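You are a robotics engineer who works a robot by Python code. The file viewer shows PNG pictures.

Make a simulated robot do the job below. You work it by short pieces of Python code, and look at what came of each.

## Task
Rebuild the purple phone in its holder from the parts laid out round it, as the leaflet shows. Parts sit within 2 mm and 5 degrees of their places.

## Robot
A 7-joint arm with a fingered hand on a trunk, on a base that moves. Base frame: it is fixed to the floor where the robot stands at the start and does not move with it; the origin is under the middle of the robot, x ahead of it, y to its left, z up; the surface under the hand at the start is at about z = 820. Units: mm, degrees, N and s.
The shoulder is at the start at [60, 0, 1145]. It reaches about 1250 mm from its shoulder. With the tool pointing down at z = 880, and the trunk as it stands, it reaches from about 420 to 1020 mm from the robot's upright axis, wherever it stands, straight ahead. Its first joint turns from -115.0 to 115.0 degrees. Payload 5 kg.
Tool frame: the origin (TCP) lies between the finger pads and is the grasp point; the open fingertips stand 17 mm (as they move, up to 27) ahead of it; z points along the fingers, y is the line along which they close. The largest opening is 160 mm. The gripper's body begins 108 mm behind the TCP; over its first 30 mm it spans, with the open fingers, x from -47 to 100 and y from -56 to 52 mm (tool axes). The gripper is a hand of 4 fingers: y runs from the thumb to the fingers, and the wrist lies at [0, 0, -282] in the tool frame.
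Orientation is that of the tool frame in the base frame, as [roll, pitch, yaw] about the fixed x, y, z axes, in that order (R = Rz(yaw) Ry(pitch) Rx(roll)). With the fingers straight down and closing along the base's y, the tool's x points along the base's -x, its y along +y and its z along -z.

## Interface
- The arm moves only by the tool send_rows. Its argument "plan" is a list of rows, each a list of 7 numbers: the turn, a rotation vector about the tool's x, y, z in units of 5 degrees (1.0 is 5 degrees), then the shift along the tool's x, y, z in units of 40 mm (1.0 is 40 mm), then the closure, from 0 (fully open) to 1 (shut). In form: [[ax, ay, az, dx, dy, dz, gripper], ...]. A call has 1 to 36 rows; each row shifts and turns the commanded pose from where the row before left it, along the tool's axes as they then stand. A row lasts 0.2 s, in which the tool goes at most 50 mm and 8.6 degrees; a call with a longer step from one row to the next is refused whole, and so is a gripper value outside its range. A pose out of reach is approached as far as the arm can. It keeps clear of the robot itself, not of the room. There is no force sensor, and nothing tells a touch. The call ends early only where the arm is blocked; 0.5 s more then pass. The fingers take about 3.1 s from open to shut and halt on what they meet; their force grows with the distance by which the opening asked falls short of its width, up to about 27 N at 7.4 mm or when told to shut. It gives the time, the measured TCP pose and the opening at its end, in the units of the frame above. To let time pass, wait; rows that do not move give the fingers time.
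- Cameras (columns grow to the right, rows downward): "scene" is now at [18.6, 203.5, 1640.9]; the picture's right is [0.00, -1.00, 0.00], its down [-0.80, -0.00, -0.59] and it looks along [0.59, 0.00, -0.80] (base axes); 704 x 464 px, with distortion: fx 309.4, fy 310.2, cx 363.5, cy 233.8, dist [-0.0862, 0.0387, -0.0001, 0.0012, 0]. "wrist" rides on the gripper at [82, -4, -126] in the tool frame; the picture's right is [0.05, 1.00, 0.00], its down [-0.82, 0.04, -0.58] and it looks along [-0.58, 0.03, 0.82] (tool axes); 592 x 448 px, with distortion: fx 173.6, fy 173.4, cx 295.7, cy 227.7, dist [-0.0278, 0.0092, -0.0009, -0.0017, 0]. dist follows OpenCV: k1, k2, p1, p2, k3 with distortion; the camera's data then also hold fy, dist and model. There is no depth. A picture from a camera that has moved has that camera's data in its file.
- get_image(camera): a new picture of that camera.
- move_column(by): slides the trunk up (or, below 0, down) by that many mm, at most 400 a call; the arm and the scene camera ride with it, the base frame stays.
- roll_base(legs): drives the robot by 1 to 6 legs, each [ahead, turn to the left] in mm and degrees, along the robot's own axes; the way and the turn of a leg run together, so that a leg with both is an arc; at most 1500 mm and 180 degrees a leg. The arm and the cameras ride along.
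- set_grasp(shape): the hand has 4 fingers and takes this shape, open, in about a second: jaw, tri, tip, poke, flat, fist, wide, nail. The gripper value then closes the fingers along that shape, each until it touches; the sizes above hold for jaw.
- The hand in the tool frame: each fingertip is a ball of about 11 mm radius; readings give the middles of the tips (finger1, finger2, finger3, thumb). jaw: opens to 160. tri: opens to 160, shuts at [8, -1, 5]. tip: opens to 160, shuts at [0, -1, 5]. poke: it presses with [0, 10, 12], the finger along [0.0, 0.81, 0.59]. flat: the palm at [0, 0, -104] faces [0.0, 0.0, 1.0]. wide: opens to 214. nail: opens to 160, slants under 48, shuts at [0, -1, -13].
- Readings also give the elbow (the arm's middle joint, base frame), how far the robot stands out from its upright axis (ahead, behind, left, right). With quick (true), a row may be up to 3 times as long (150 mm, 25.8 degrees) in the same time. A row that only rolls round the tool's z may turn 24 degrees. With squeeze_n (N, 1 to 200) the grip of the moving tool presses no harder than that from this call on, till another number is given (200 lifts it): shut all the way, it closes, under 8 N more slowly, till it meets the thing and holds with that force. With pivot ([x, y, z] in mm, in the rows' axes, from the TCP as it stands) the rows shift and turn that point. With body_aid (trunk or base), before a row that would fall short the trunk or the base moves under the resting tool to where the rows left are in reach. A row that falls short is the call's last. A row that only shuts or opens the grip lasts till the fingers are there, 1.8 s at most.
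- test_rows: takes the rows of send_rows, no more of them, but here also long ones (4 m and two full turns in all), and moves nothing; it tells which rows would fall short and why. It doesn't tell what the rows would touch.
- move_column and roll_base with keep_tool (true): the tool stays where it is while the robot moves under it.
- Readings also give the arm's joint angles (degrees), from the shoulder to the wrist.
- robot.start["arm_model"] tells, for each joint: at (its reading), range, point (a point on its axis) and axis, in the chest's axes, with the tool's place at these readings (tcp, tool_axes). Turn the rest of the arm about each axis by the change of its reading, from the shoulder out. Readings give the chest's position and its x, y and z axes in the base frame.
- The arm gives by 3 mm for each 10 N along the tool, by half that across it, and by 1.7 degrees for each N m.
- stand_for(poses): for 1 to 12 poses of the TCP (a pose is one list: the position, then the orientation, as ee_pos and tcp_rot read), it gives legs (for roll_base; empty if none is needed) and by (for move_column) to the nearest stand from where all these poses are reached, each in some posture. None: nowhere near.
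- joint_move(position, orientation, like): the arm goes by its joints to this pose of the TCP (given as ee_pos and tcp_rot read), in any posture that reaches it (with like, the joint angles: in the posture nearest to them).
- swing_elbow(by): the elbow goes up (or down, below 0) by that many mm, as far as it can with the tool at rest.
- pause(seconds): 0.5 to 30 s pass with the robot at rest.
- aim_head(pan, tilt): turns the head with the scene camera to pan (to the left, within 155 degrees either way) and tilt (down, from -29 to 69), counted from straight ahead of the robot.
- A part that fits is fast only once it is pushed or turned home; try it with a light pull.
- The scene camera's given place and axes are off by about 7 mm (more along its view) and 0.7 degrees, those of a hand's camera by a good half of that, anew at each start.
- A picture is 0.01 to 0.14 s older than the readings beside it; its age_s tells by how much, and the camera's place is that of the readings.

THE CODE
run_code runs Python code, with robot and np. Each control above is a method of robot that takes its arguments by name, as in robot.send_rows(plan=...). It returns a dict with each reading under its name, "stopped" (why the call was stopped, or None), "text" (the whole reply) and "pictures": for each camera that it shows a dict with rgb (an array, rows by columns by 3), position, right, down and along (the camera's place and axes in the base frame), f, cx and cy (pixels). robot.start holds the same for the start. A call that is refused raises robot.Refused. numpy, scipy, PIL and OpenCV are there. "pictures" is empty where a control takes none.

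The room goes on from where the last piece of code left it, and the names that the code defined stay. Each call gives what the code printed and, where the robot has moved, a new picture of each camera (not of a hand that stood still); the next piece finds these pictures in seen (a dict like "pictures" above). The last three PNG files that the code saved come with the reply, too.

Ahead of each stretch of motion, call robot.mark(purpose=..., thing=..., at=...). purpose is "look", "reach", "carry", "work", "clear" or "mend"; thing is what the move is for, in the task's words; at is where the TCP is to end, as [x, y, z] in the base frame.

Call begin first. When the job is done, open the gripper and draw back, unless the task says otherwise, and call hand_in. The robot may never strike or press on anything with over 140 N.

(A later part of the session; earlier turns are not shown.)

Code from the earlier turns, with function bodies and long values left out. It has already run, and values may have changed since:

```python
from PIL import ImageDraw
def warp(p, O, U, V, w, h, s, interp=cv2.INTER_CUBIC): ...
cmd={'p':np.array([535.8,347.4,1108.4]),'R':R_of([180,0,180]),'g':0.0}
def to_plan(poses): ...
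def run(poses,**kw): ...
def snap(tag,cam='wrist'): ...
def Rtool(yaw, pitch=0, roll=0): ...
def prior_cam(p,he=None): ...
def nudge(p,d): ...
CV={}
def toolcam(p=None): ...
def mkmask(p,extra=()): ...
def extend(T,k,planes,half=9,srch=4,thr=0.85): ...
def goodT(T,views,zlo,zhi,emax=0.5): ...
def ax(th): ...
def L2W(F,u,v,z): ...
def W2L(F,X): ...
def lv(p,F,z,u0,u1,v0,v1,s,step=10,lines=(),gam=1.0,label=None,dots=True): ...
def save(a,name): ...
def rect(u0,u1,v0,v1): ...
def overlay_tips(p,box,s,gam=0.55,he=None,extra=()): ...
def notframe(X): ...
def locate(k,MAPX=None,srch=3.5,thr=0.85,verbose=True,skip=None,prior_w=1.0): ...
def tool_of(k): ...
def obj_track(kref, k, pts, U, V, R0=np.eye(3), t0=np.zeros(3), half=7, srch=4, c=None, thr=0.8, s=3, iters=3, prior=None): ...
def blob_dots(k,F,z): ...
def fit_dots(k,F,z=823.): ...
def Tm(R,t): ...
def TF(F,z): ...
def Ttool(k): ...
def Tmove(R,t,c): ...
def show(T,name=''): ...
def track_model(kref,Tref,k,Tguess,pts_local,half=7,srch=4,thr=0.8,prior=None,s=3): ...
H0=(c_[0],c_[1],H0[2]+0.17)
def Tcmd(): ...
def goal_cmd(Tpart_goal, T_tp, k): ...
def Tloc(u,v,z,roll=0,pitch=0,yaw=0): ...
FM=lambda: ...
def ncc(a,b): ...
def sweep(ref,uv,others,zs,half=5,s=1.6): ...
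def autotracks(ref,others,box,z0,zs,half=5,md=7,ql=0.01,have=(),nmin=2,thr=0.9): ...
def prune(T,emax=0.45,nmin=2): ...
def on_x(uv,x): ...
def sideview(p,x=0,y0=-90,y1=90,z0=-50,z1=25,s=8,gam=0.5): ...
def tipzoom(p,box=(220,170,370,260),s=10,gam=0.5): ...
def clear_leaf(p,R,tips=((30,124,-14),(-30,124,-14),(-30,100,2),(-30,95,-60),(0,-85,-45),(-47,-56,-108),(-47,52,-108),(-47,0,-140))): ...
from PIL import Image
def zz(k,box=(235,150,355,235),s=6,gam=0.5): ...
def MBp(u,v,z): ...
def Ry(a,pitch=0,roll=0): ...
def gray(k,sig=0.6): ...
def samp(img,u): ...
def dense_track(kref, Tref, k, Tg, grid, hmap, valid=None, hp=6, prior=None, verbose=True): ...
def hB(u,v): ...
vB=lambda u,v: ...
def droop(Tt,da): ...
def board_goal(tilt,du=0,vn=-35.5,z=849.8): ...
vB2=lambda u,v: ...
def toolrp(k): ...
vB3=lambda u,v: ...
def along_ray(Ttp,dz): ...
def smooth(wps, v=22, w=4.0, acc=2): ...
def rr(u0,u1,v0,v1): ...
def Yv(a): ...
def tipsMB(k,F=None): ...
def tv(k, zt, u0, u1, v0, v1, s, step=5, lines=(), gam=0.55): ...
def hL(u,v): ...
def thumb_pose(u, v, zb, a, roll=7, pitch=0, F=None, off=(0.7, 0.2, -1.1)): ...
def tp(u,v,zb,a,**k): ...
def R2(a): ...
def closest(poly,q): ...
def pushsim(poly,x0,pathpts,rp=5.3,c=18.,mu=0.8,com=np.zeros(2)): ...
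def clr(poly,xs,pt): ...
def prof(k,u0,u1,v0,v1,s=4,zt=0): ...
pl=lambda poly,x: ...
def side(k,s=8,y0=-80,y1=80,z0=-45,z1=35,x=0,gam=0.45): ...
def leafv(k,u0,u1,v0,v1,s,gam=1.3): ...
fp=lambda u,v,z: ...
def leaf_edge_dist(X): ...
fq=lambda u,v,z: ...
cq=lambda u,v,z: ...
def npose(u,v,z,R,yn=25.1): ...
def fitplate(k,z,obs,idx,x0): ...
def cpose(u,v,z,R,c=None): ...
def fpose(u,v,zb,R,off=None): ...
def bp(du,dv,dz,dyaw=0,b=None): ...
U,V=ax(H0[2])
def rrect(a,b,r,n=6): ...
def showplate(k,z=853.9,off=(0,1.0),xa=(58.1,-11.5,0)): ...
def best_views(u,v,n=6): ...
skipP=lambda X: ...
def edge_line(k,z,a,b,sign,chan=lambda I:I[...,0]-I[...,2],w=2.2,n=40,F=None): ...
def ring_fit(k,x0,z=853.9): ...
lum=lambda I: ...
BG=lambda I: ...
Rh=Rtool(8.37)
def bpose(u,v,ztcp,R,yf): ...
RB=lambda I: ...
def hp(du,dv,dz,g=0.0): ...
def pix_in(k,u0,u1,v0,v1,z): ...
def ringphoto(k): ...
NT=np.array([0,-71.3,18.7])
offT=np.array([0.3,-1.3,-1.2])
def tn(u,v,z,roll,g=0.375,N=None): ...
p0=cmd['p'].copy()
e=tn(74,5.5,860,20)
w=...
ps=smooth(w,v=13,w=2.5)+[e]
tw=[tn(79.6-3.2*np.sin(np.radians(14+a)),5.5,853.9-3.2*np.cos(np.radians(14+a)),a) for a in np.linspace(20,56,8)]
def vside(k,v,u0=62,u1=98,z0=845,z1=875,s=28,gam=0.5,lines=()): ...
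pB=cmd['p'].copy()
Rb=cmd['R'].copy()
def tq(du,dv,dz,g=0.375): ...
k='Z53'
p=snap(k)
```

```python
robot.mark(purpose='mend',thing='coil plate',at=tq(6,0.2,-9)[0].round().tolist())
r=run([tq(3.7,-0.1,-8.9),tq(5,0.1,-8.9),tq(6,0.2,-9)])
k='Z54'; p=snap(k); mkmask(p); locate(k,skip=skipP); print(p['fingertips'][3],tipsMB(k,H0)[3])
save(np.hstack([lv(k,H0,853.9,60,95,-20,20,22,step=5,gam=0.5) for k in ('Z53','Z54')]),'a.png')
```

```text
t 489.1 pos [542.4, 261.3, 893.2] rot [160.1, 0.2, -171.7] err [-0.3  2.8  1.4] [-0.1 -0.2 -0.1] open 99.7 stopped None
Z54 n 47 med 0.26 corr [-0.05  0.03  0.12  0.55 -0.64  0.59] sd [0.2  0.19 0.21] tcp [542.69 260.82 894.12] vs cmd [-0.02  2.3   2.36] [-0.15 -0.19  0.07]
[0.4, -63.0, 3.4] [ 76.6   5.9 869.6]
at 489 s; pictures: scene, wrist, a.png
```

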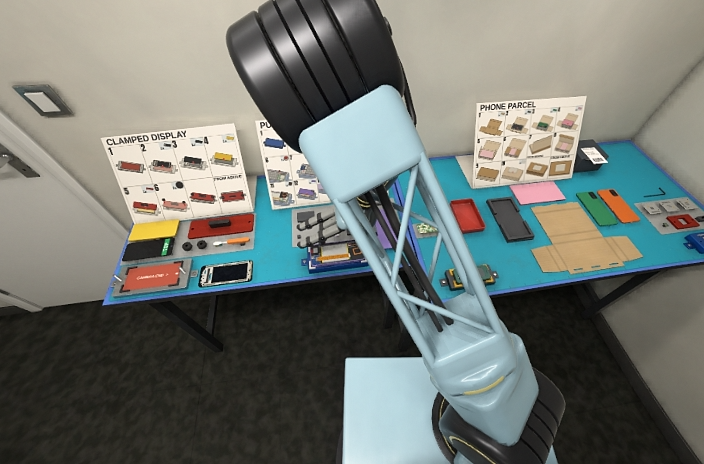

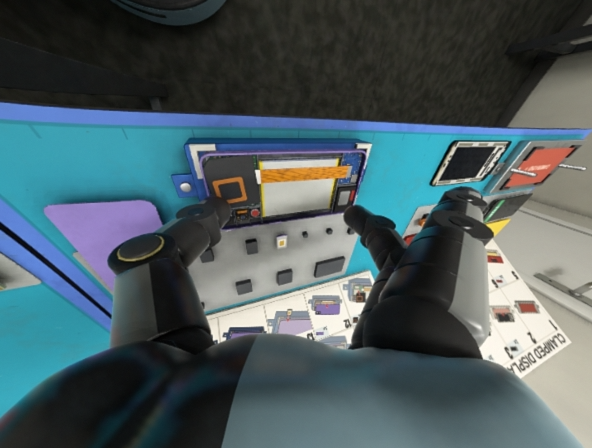

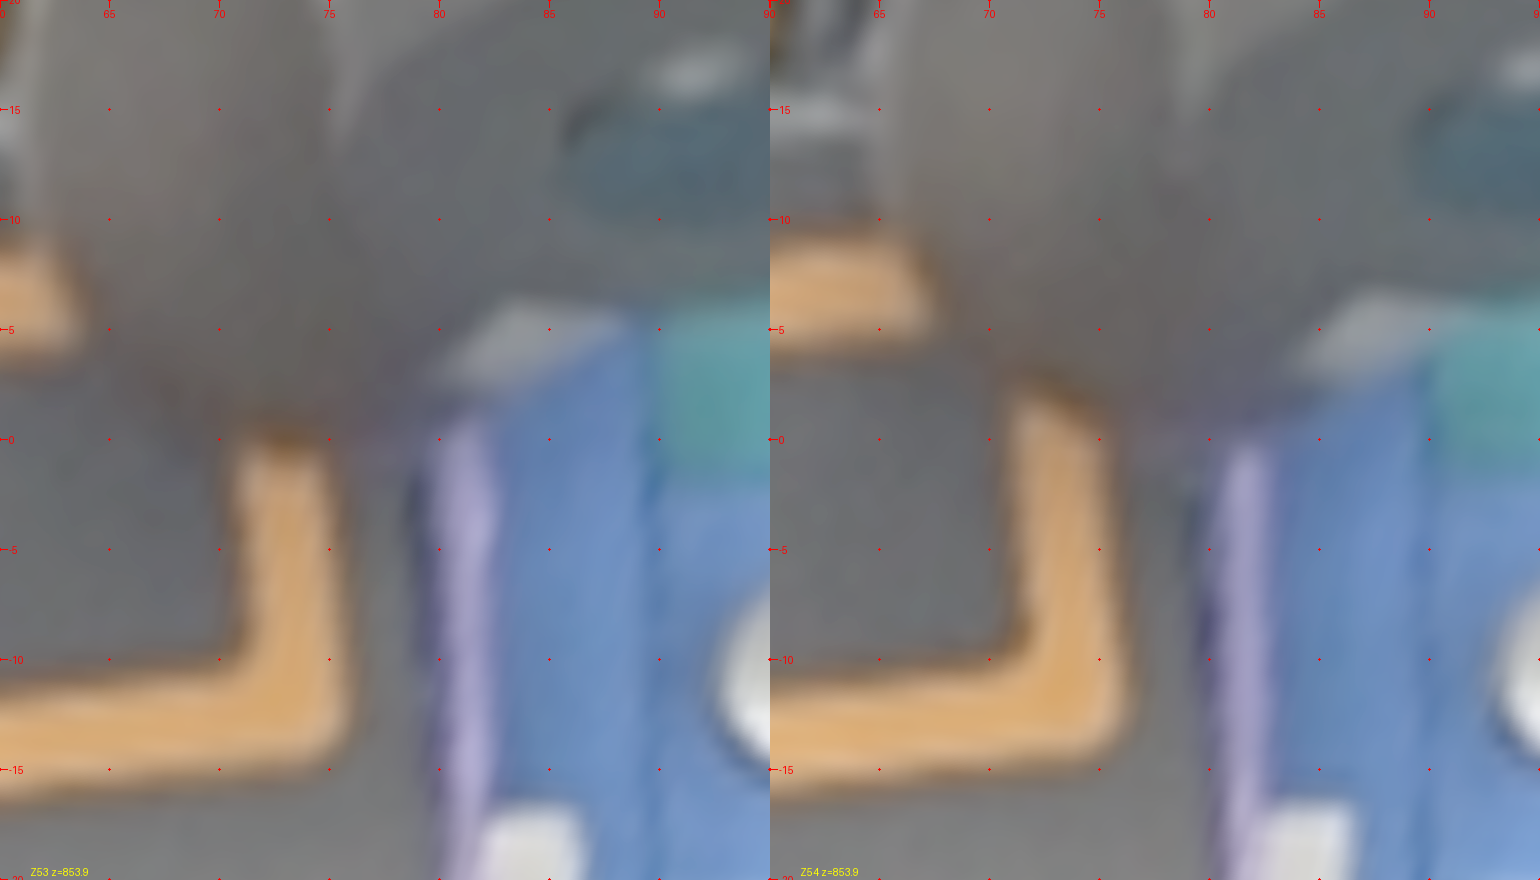

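```python
robot.mark(purpose='mend',thing='coil plate',at=tq(3.4,3,-11.8)[0].round().tolist())
r=run([tq(5.4,1.2,-9.5),tq(4.6,2.3,-10.3),tq(3.9,2.9,-11.2),tq(3.4,3,-11.8)])
k='Z55'; p=snap(k); mkmask(p); locate(k,skip=skipP); print(p['fingertips'][3],tipsMB(k,H0)[3])
save(np.hstack([lv(k,H0,853.9,60,95,-20,20,22,step=5,gam=0.5) for k in ('Z54','Z55')]),'a.png')
```

```text
t 490.4 pos [544.4, 262.2, 890.7] rot [160.4, 0.3, -171.7] err [-0.7  0.7  1.7] [-0.4 -0.4 -0.1] open 99.8 stopped None
Z55 n 44 med 0.27 corr [ 0.01  0.05 -0.    0.39 -0.24  0.61] sd [0.2  0.19 0.25] tcp [544.45 262.46 892.38] vs cmd [-0.65  0.96  3.42] [-0.33 -0.28 -0.01]
[0.4, -63.0, 3.4] [ 75.3   7.8 868. ]
at 491 s; pictures: scene, wrist, a.png
```

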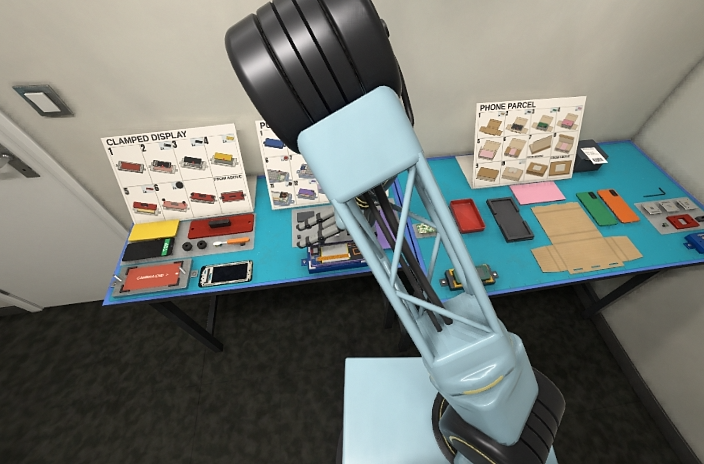

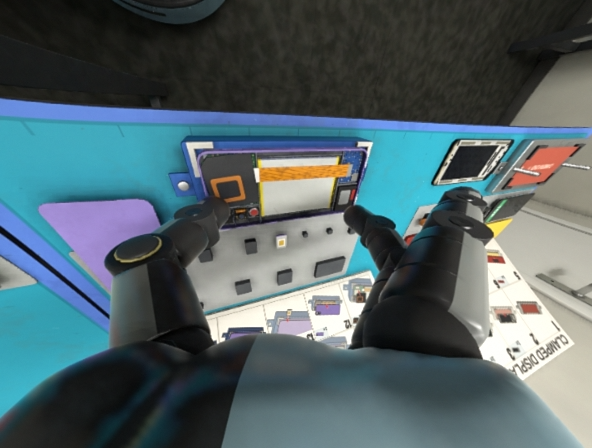

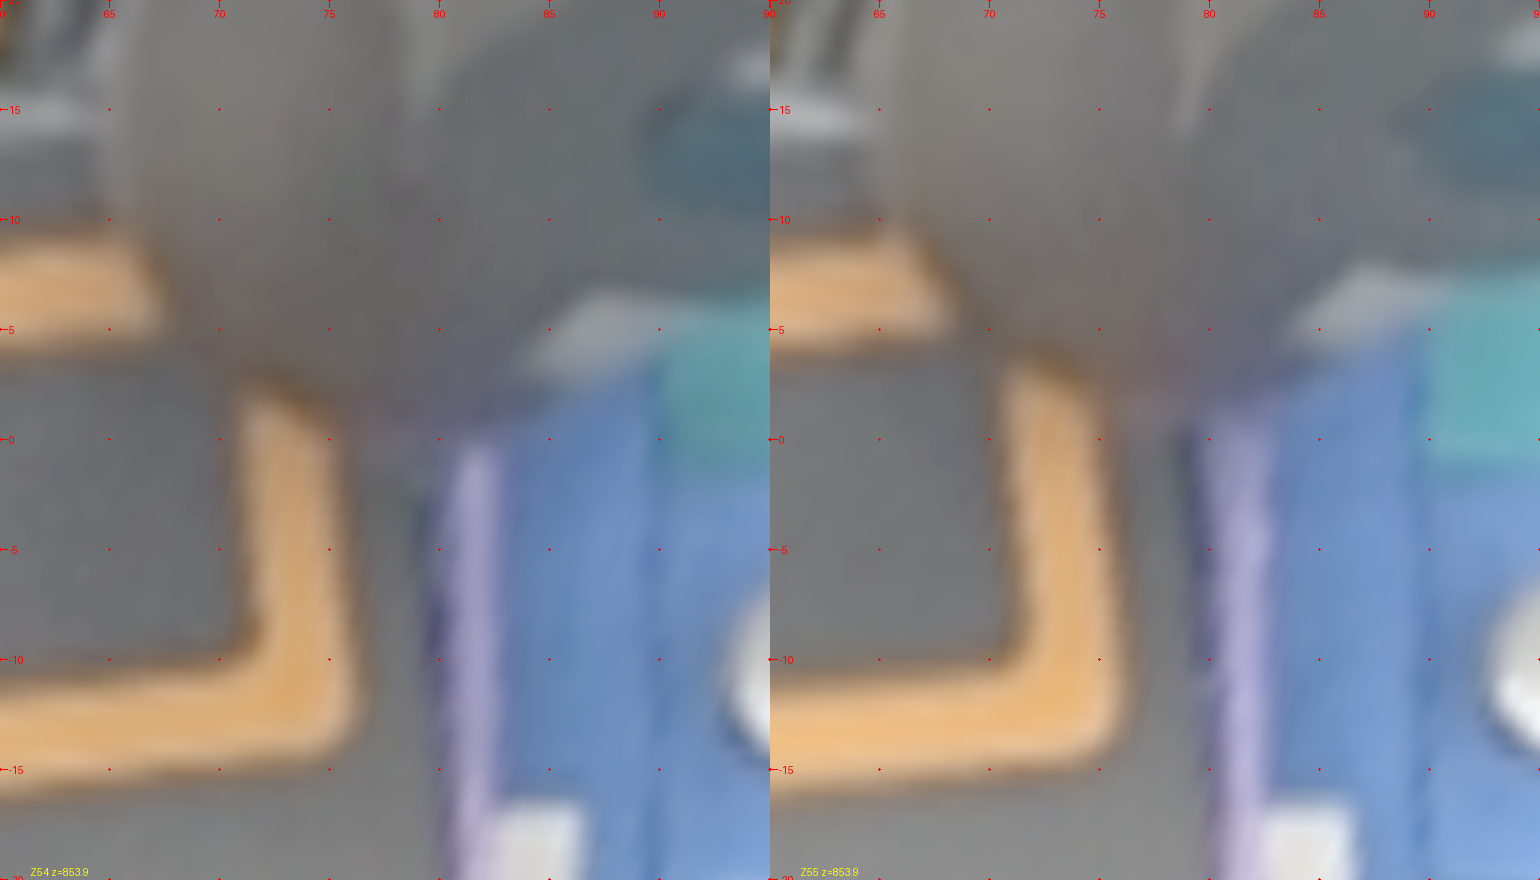

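```python
tt,Rt=tool_of('Z55'); Ppiv=L2W(H0,80.2,7.8,853.9); Pt=Rt.T@(Ppiv-tt); print(Pt)
Pc=cmd['p']+cmd['R']@Pt
def tw_(a,du=0,dz=0,dv=0,g=0.375):
    R=Rtool(8.37,0,a); return (Pc+U*du+V*dv+np.array([0,0,dz])-R@Pt,R,g)
robot.mark(purpose='mend',thing='coil plate',at=tw_(40)[0].round().tolist())
ps=[tw_(a,-1.2*min(1,(a-20)/10),0.4*min(1,(a-20)/10)) for a in (21,23,26,29,32,35,37.5,39.3,40)]
r=run(ps,squeeze_n=15)
k='Z56'; p=snap(k); mkmask(p); locate(k,skip=skipP); print(p['fingertips'][3],tipsMB(k,H0)[3])
save(np.hstack([lv(k,H0,853.9,25,95,-42,28,12,step=5,gam=0.5) for k in ('Z55','Z56')]),'a.png')
```

```text
[  0.45504946 -72.37861205  15.0324045 ]
t 492.8 pos [547.5, 246.7, 910.2] rot [140.7, 0.2, -171.8] err [0.1 0.9 1.7] [-0.7 -0.3 -0.2] open 100.1 stopped None
Z56 n 68 med 0.16 corr [ 0.09 -0.06  0.21  0.25 -0.67 -0.78] sd [0.26 0.29 0.28] tcp [546.78 246.18 910.64] vs cmd [-0.63  0.4   2.12] [-0.52 -0.36  0.03]
[0.7, -61.5, 3.8] [ 78.6   7.6 868.6]
at 493 s; pictures: scene, wrist, a.png
```

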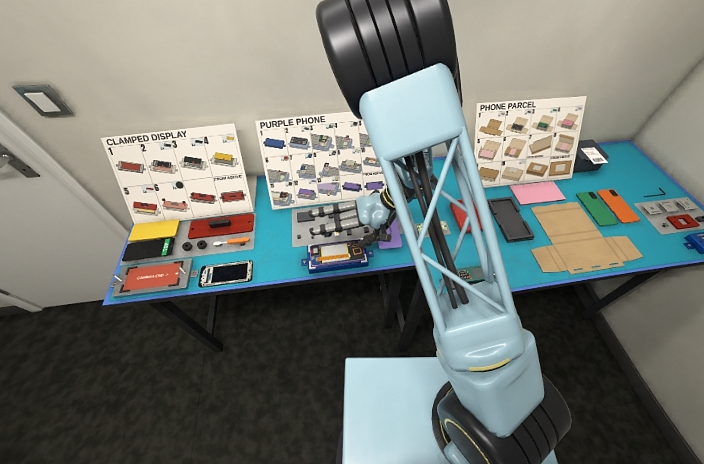

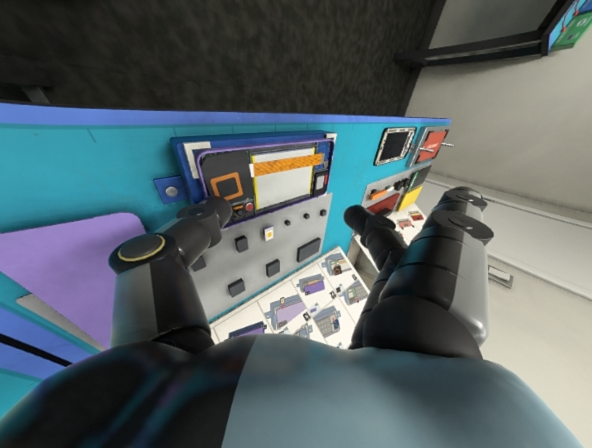

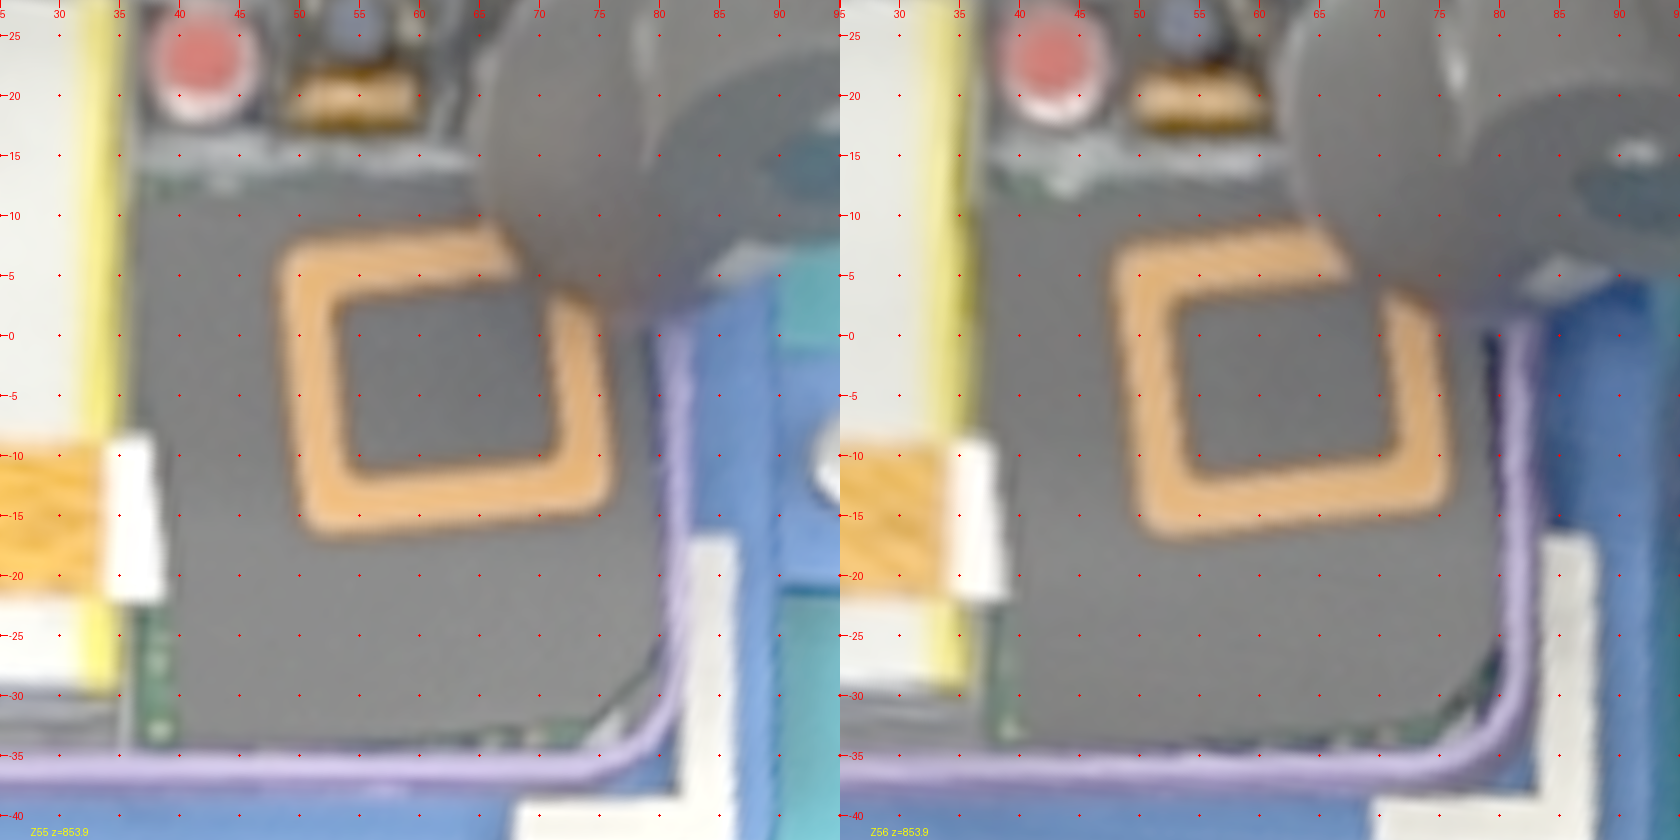

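```python
robot.mark(purpose='mend',thing='coil plate',at=tw_(55)[0].round().tolist())
ps=[tw_(a,-1.2-0.8*(a-40)/15,0.4) for a in (41,43,46,49,52,54,55)]
r=run(ps,squeeze_n=15)
k='Z57'; p=snap(k); mkmask(p); locate(k,skip=skipP); print(p['fingertips'][3],tipsMB(k,H0)[3])
save(np.hstack([lv(k,H0,853.9,25,95,-42,28,12,step=5,gam=0.5) for k in ('Z56','Z57')]),'a.png'); save(lv(k,H0,853.9,-95,100,-48,48,8,gam=0.6),'b.png')
```

```text
t 494.5 pos [549.5, 231.2, 920.0] rot [125.3, 0.0, -171.8] err [-0.2  1.   1.6] [-0.3 -0.  -0.2] open 100.0 stopped None
Z57 n 65 med 0.19 corr [ 0.03 -0.25  0.09  0.29 -0.47 -0.51] sd [0.28 0.29 0.3 ] tcp [549.42 230.67 920.66] vs cmd [-0.29  0.51  2.27] [-0.23 -0.3  -0.08]
[0.7, -61.5, 3.8] [ 81.7   7.9 868.2]
at 495 s; pictures: scene, wrist, a.png, b.png
```

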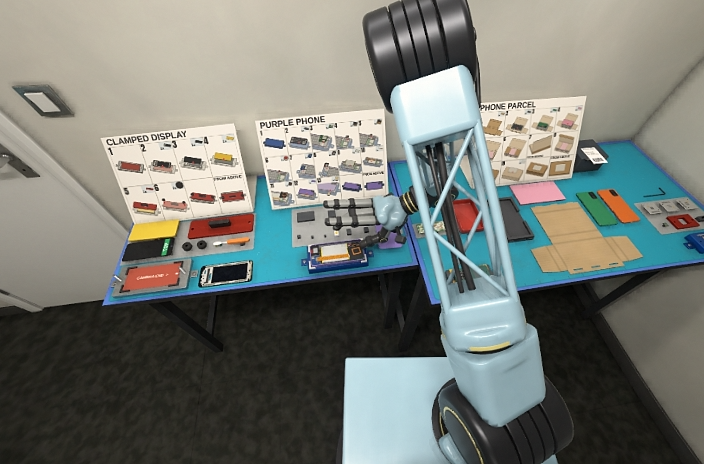

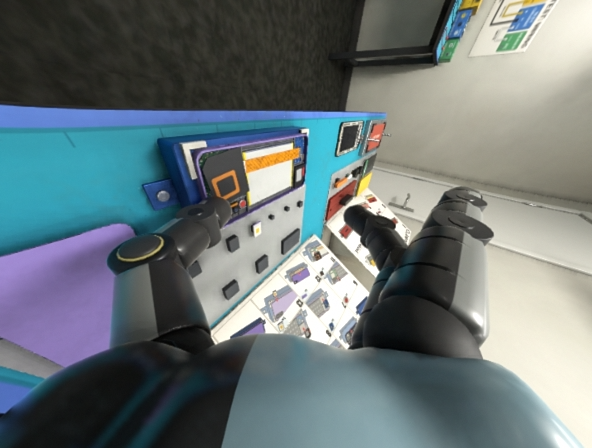

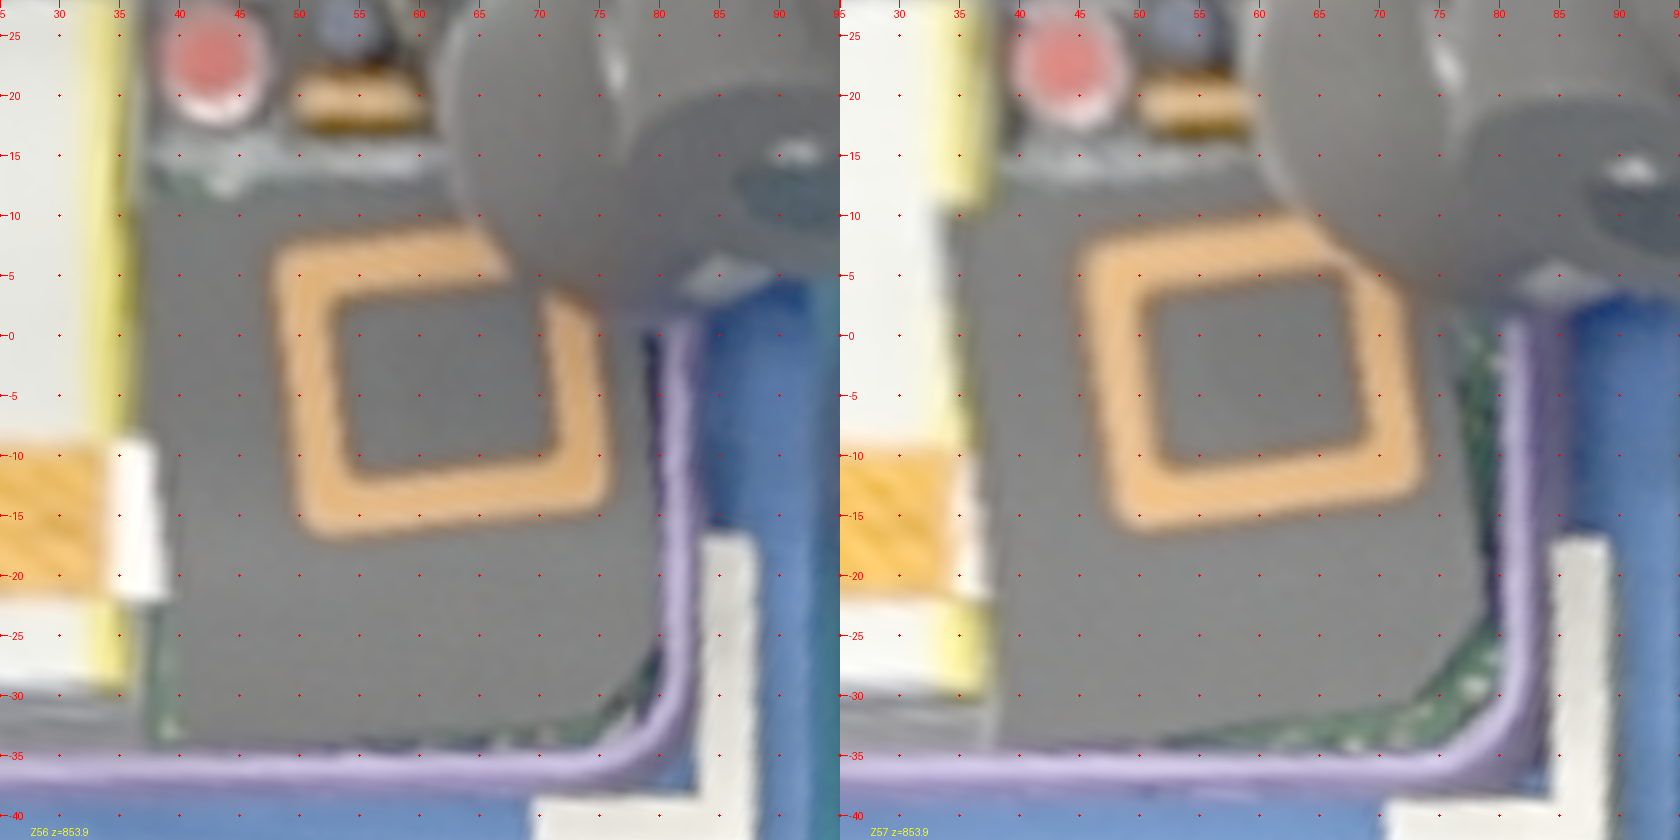

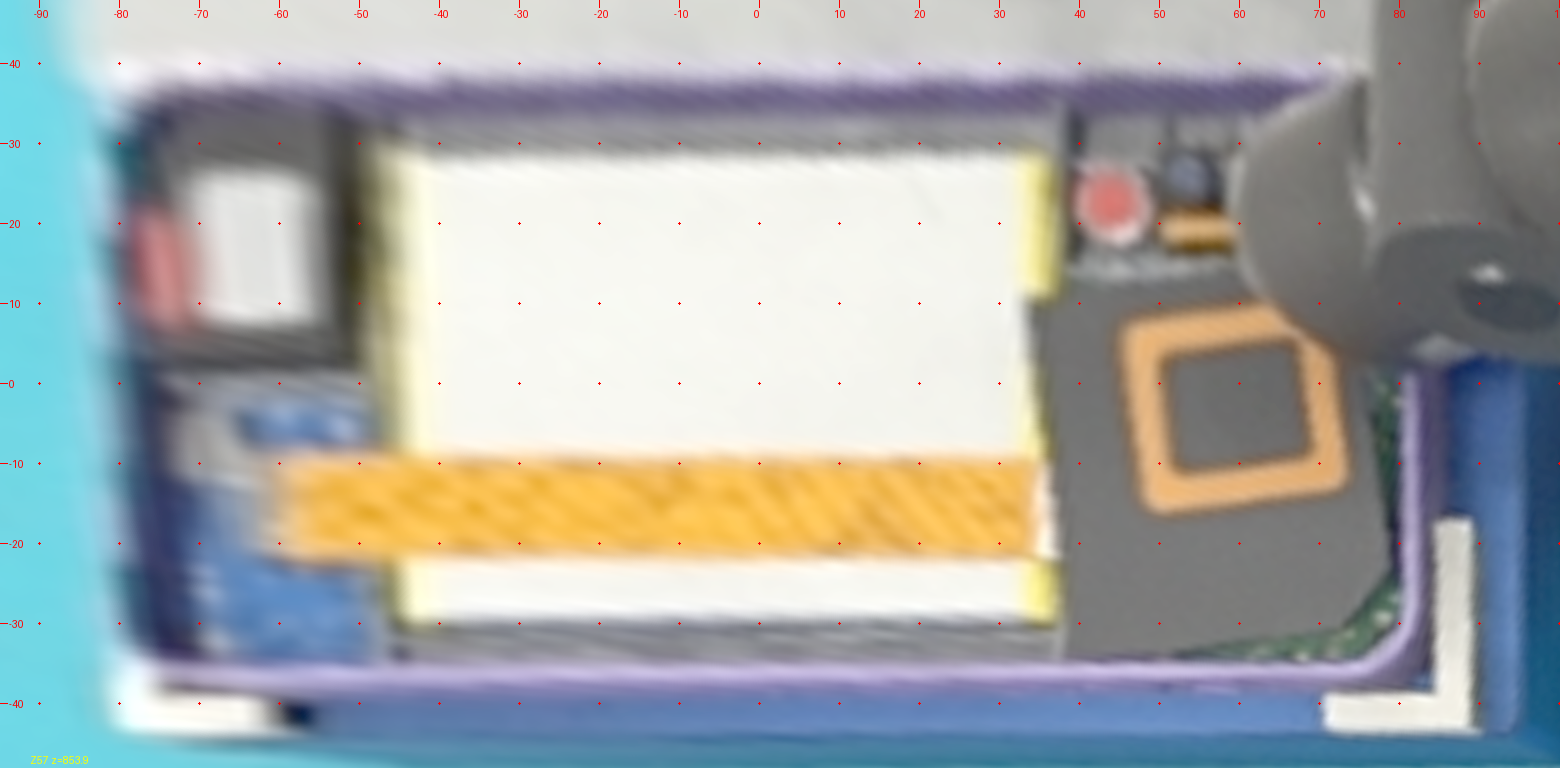

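```python
print(ringphoto('Z57')[0][:4])
NT=np.array([0.5,-71.0,18.3]); offT=np.array([0.4,-0.5,-1.3])
e=tn(79.3,-21.5,856.0,38); s0=tw_(54,2.0,2.8); 
robot.mark(purpose='mend',thing='coil plate',at=e[0].round().tolist())
ps=[tw_(55,-0.5,1.6),s0]
for s in (0.1,0.28,0.5,0.72,0.9,1): ps.append(tn(80.3-1.0*s,7.8-29.3*s,856.3+1.2*np.sin(np.pi*s)-0.3*s,54-16*s))
r=run(ps,squeeze_n=15)
k='Z58'; p=snap(k); mkmask(p); locate(k,skip=skipP); print(p['fingertips'][3],tipsMB(k,H0)[3]); tt,Rt=tool_of(k); print('tip',W2L(H0,tt+Rt@(NT+np.array(p['fingertips'][3])-[0.5,-61.5,3.8])))
save(np.hstack([lv(k,H0,853.9,25,95,-42,28,12,step=5,gam=0.5) for k in ('Z57','Z58')]),'a.png')
```

```text
[59.41901486 -2.80327429  7.30093358  8.21728116]
t 496.7 pos [517.2, 241.4, 913.1] rot [142.2, 0.2, -171.8] err [-1.4  1.   0.3] [-0.2 -0.2 -0.2] open 101.5 stopped None
Z58 n 63 med 0.19 corr [ 0.09 -0.24  0.1   0.89  0.01 -1.25] sd [0.3  0.32 0.34] tcp [517.83 241.68 913.67] vs cmd [-0.78  1.31  0.84] [-0.05 -0.43 -0.04]
[0.8, -63.4, 4.4] [ 81.1 -21.8 871.3]
tip [ 79.68474243 -21.64839451 853.98433649]
at 497 s; pictures: scene, wrist, a.png
```

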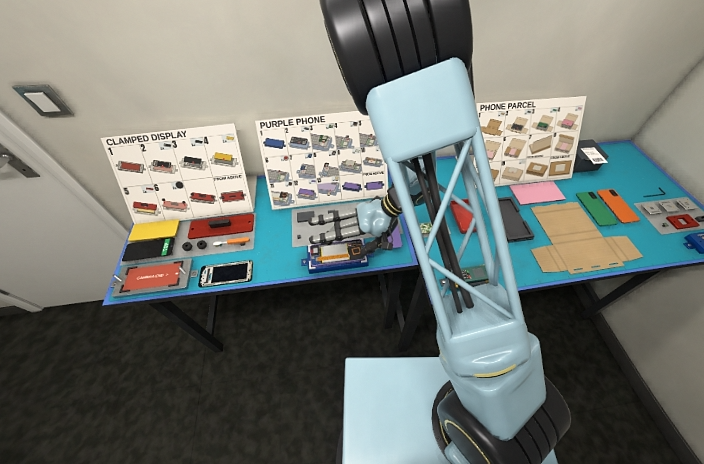

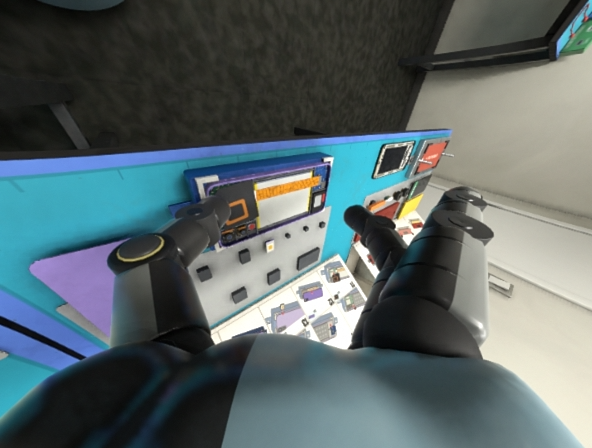

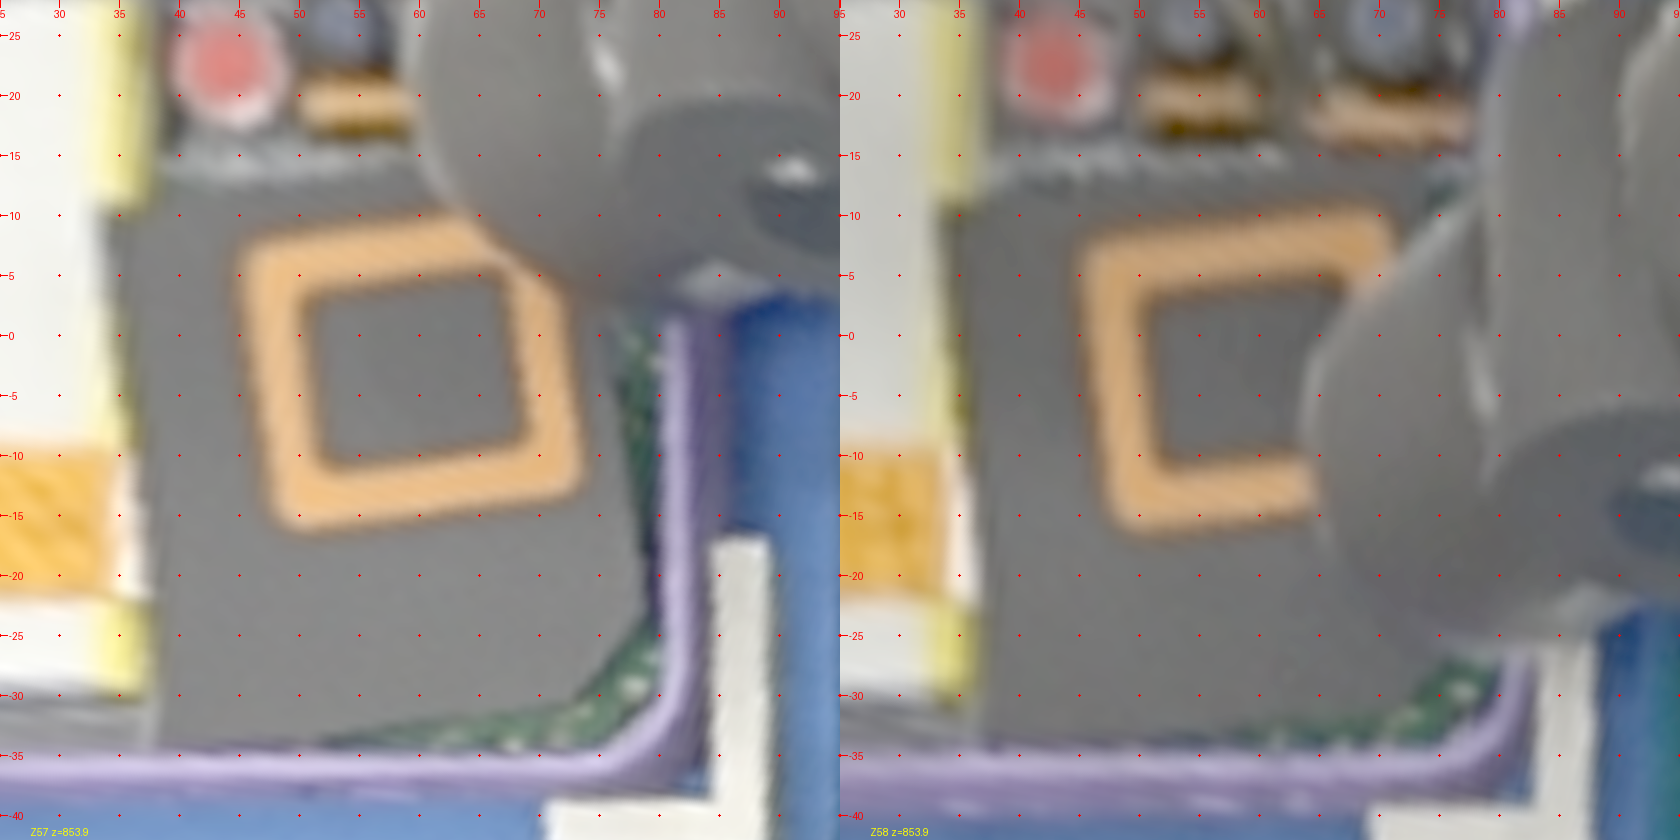

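```python
pB=cmd['p'].copy(); Rb=cmd['R'].copy()
robot.mark(purpose='work',thing='coil plate',at=tq(-6,0,-1.7)[0].round().tolist())
r=run([tq(0.7,0,-0.8),tq(0.5,0,-1.6),tq(-1,0,-1.7),tq(-2.6,0,-1.7),tq(-4.1,0,-1.7),tq(-5.4,0,-1.7),tq(-6,0,-1.7)],squeeze_n=5)
k='Z59'; p=snap(k); mkmask(p); locate(k,skip=skipP); print(p['fingertips'][3],tipsMB(k,H0)[3]); tt,Rt=tool_of(k); print('tip',W2L(H0,tt+Rt@(NT+np.array(p['fingertips'][3])-[0.5,-61.5,3.8])))
save(np.hstack([lv(k,H0,853.9,25,95,-42,28,12,step=5,gam=0.5) for k in ('Z58','Z59')]),'a.png')
```

```text
t 498.1 pos [517.8, 247.0, 911.3] rot [142.2, 0.2, -171.8] err [0.1 0.7 0.2] [-0.2 -0.2 -0.2] open 101.5 stopped None
Z59 n 65 med 0.17 corr [ 0.02 -0.14  0.07  0.19 -0.62 -0.8 ] sd [0.27 0.3  0.3 ] tcp [517.64 246.7  912.28] vs cmd [-0.09  0.39  1.15] [-0.12 -0.37 -0.06]
[0.8, -63.4, 4.4] [ 76.2 -21.3 869.9]
tip [ 74.76360762 -21.20149372 852.6450938 ]
at 498 s; pictures: scene, wrist, a.png
```

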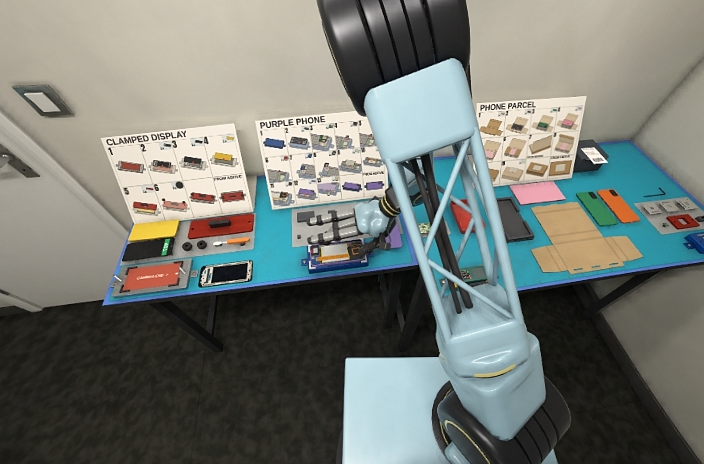

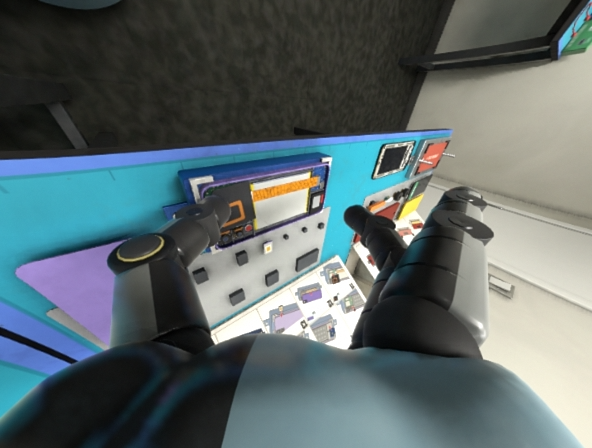

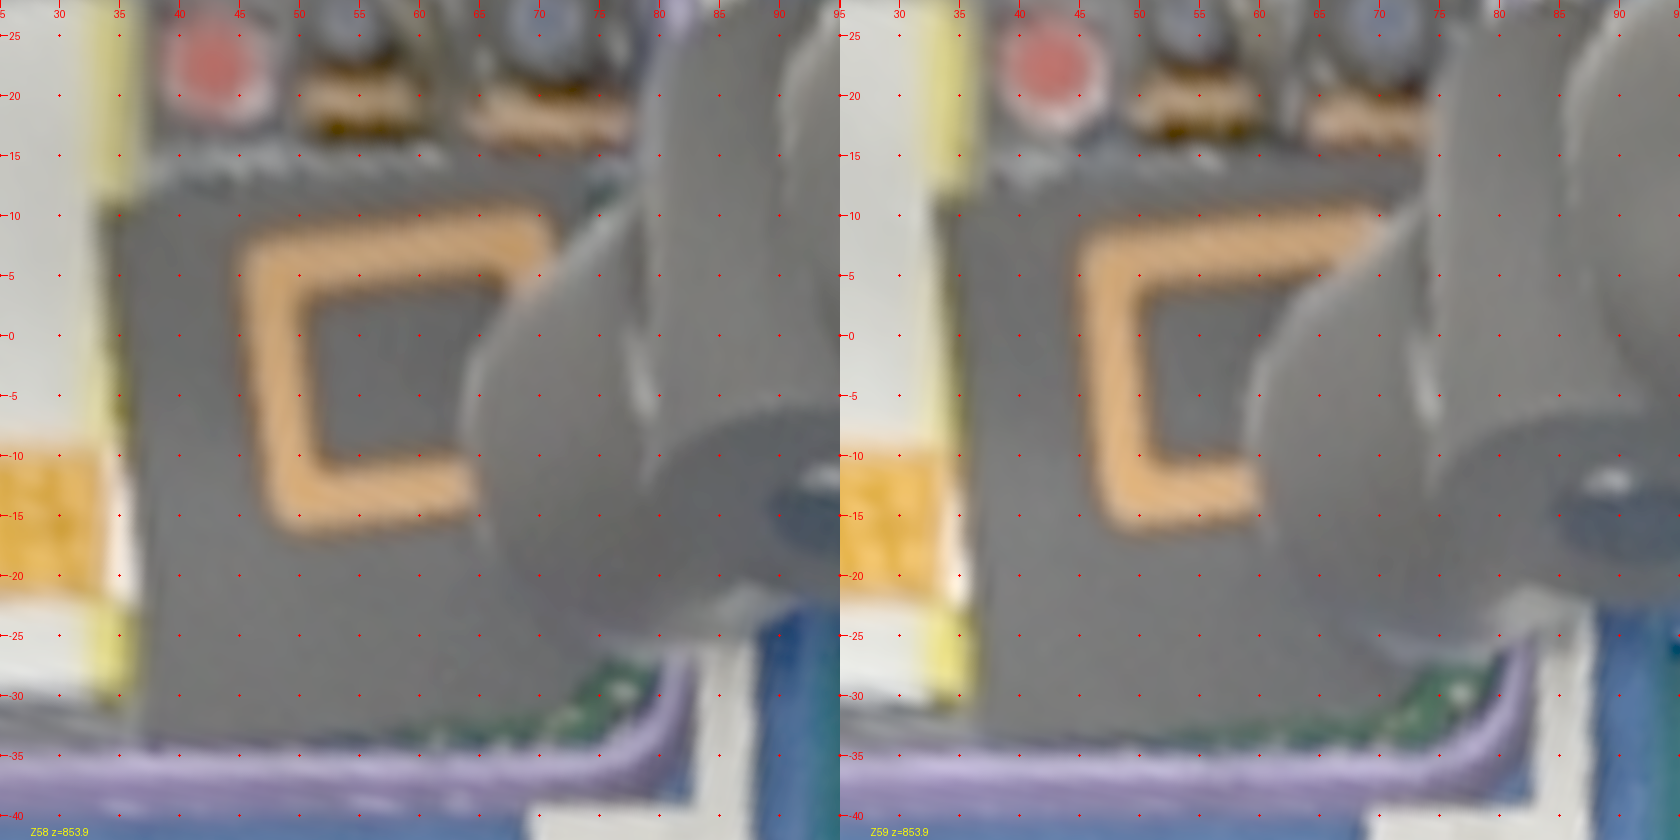

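```python
robot.mark(purpose='work',thing='coil plate',at=tq(-10,-0.8,-0.9)[0].round().tolist())
r=run([tq(-6.5,-0.1,-1.1),tq(-7.6,-0.3,-0.9),tq(-8.8,-0.5,-0.9),tq(-9.6,-0.7,-0.9),tq(-10,-0.8,-0.9)],squeeze_n=5)
k='Z60'; p=snap(k); mkmask(p); locate(k,skip=skipP); print(p['fingertips'][3],tipsMB(k,H0)[3]); tt,Rt=tool_of(k); print('tip',W2L(H0,tt+Rt@(NT+np.array(p['fingertips'][3])-[0.5,-61.5,3.8])))
save(np.hstack([lv(k,H0,853.9,25,95,-42,28,12,step=5,gam=0.5) for k in ('Z59','Z60')]),'a.png')
```

```text
t 499.2 pos [516.3, 251.3, 912.8] rot [142.2, 0.2, -171.8] err [-0.1  1.2  0.9] [-0.2 -0.2 -0.2] open 101.5 stopped None
Z60 n 59 med 0.16 corr [ 0.07 -0.18  0.1   0.77 -0.47 -0.34] sd [0.31 0.34 0.34] tcp [516.44 250.72 913.12] vs cmd [0.08 0.57 1.18] [-0.11 -0.37 -0.06]
[0.8, -63.4, 4.4] [ 72.  -21.9 870.7]
tip [ 70.59153122 -21.79982298 853.46531882]
at 499 s; pictures: scene, wrist, a.png
```

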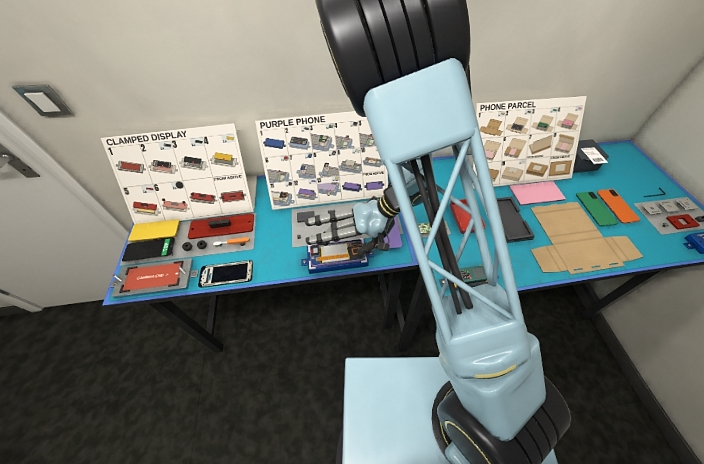

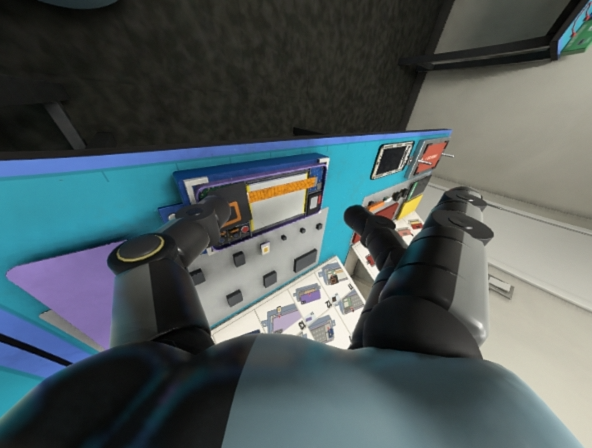

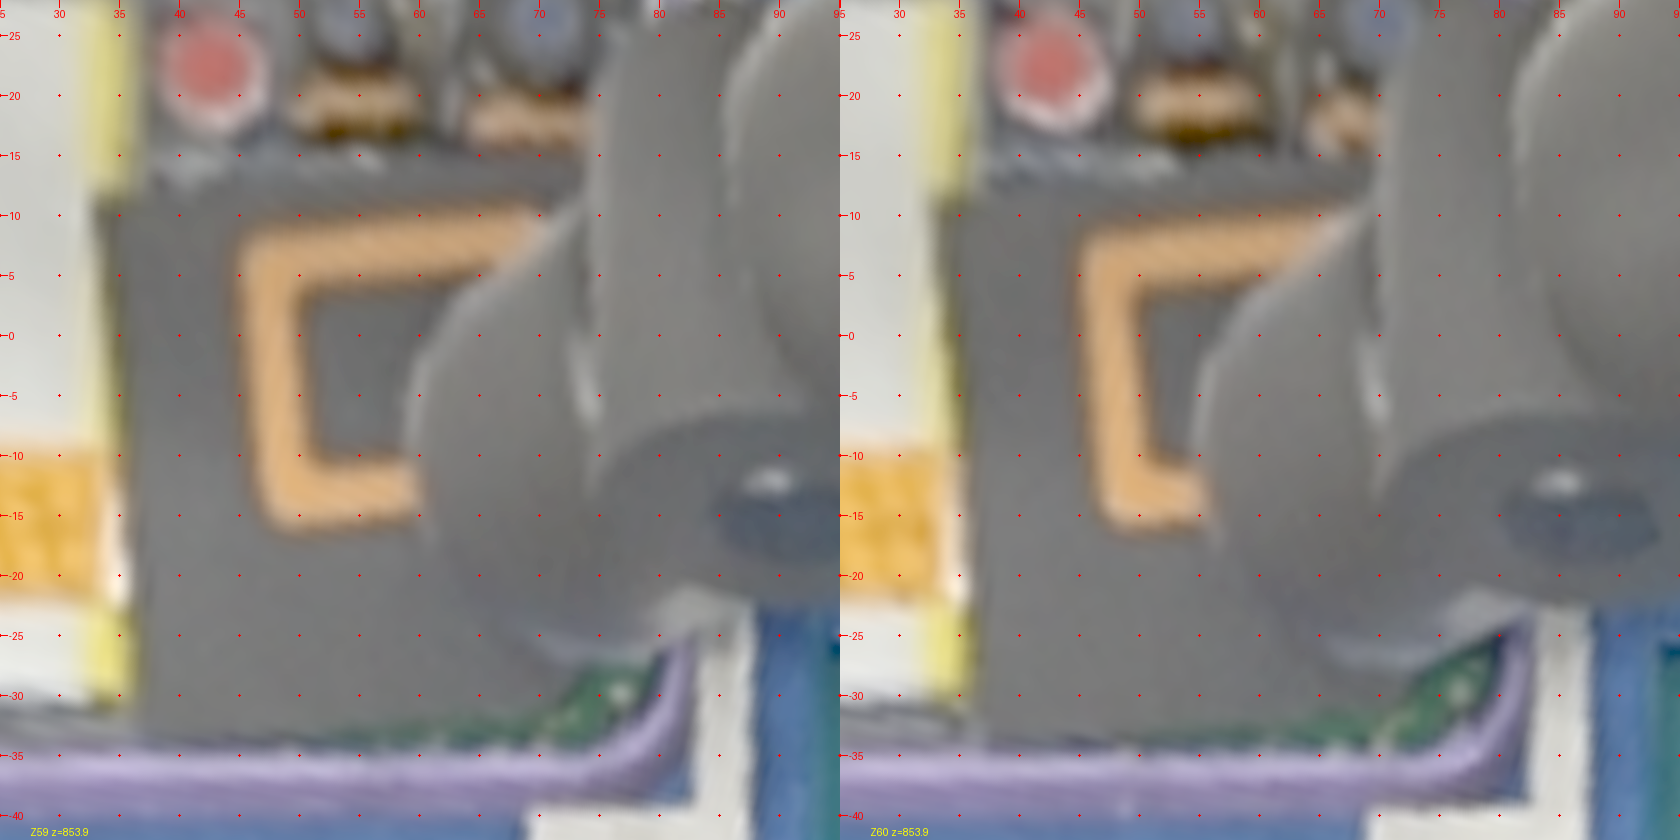

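```python
robot.mark(purpose='work',thing='coil plate',at=tq(-6,0,-3.4)[0].round().tolist())
r=run([tq(-8.5,-0.6,-0.5),tq(-5,-0.3,-0.4),tq(-1.2,0,-0.8),tq(0.8,0,-1.8),tq(0.5,0,-2.9),tq(-1,0,-3.3),tq(-2.6,0,-3.4),tq(-4.1,0,-3.4),tq(-5.4,0,-3.4),tq(-6,0,-3.4)],squeeze_n=5)
k='Z61'; p=snap(k); mkmask(p); locate(k,skip=skipP); print(p['fingertips'][3],tipsMB(k,H0)[3]); tt,Rt=tool_of(k); print('tip',W2L(H0,tt+Rt@(NT+np.array(p['fingertips'][3])-[0.5,-61.5,3.8])))
save(np.hstack([lv(k,H0,853.9,25,95,-42,28,12,step=5,gam=0.5) for k in ('Z60','Z61')]),'a.png')
```

```text
t 501.4 pos [517.1, 247.0, 909.8] rot [142.2, 0.2, -171.8] err [-0.6  0.7  0.4] [-0.2 -0.2 -0.2] open 101.5 stopped None
Z61 n 56 med 0.16 corr [ 0.08 -0.08  0.12  0.65 -0.3  -0.13] sd [0.32 0.32 0.32] tcp [517.08 247.05 910.4 ] vs cmd [-0.65  0.75  0.97] [-0.07 -0.3  -0.03]
[0.6, -60.9, 3.6] [ 74.2 -21.6 870.2]
tip [ 72.78169921 -21.54380379 852.88139858]
at 501 s; pictures: scene, wrist, a.png
```

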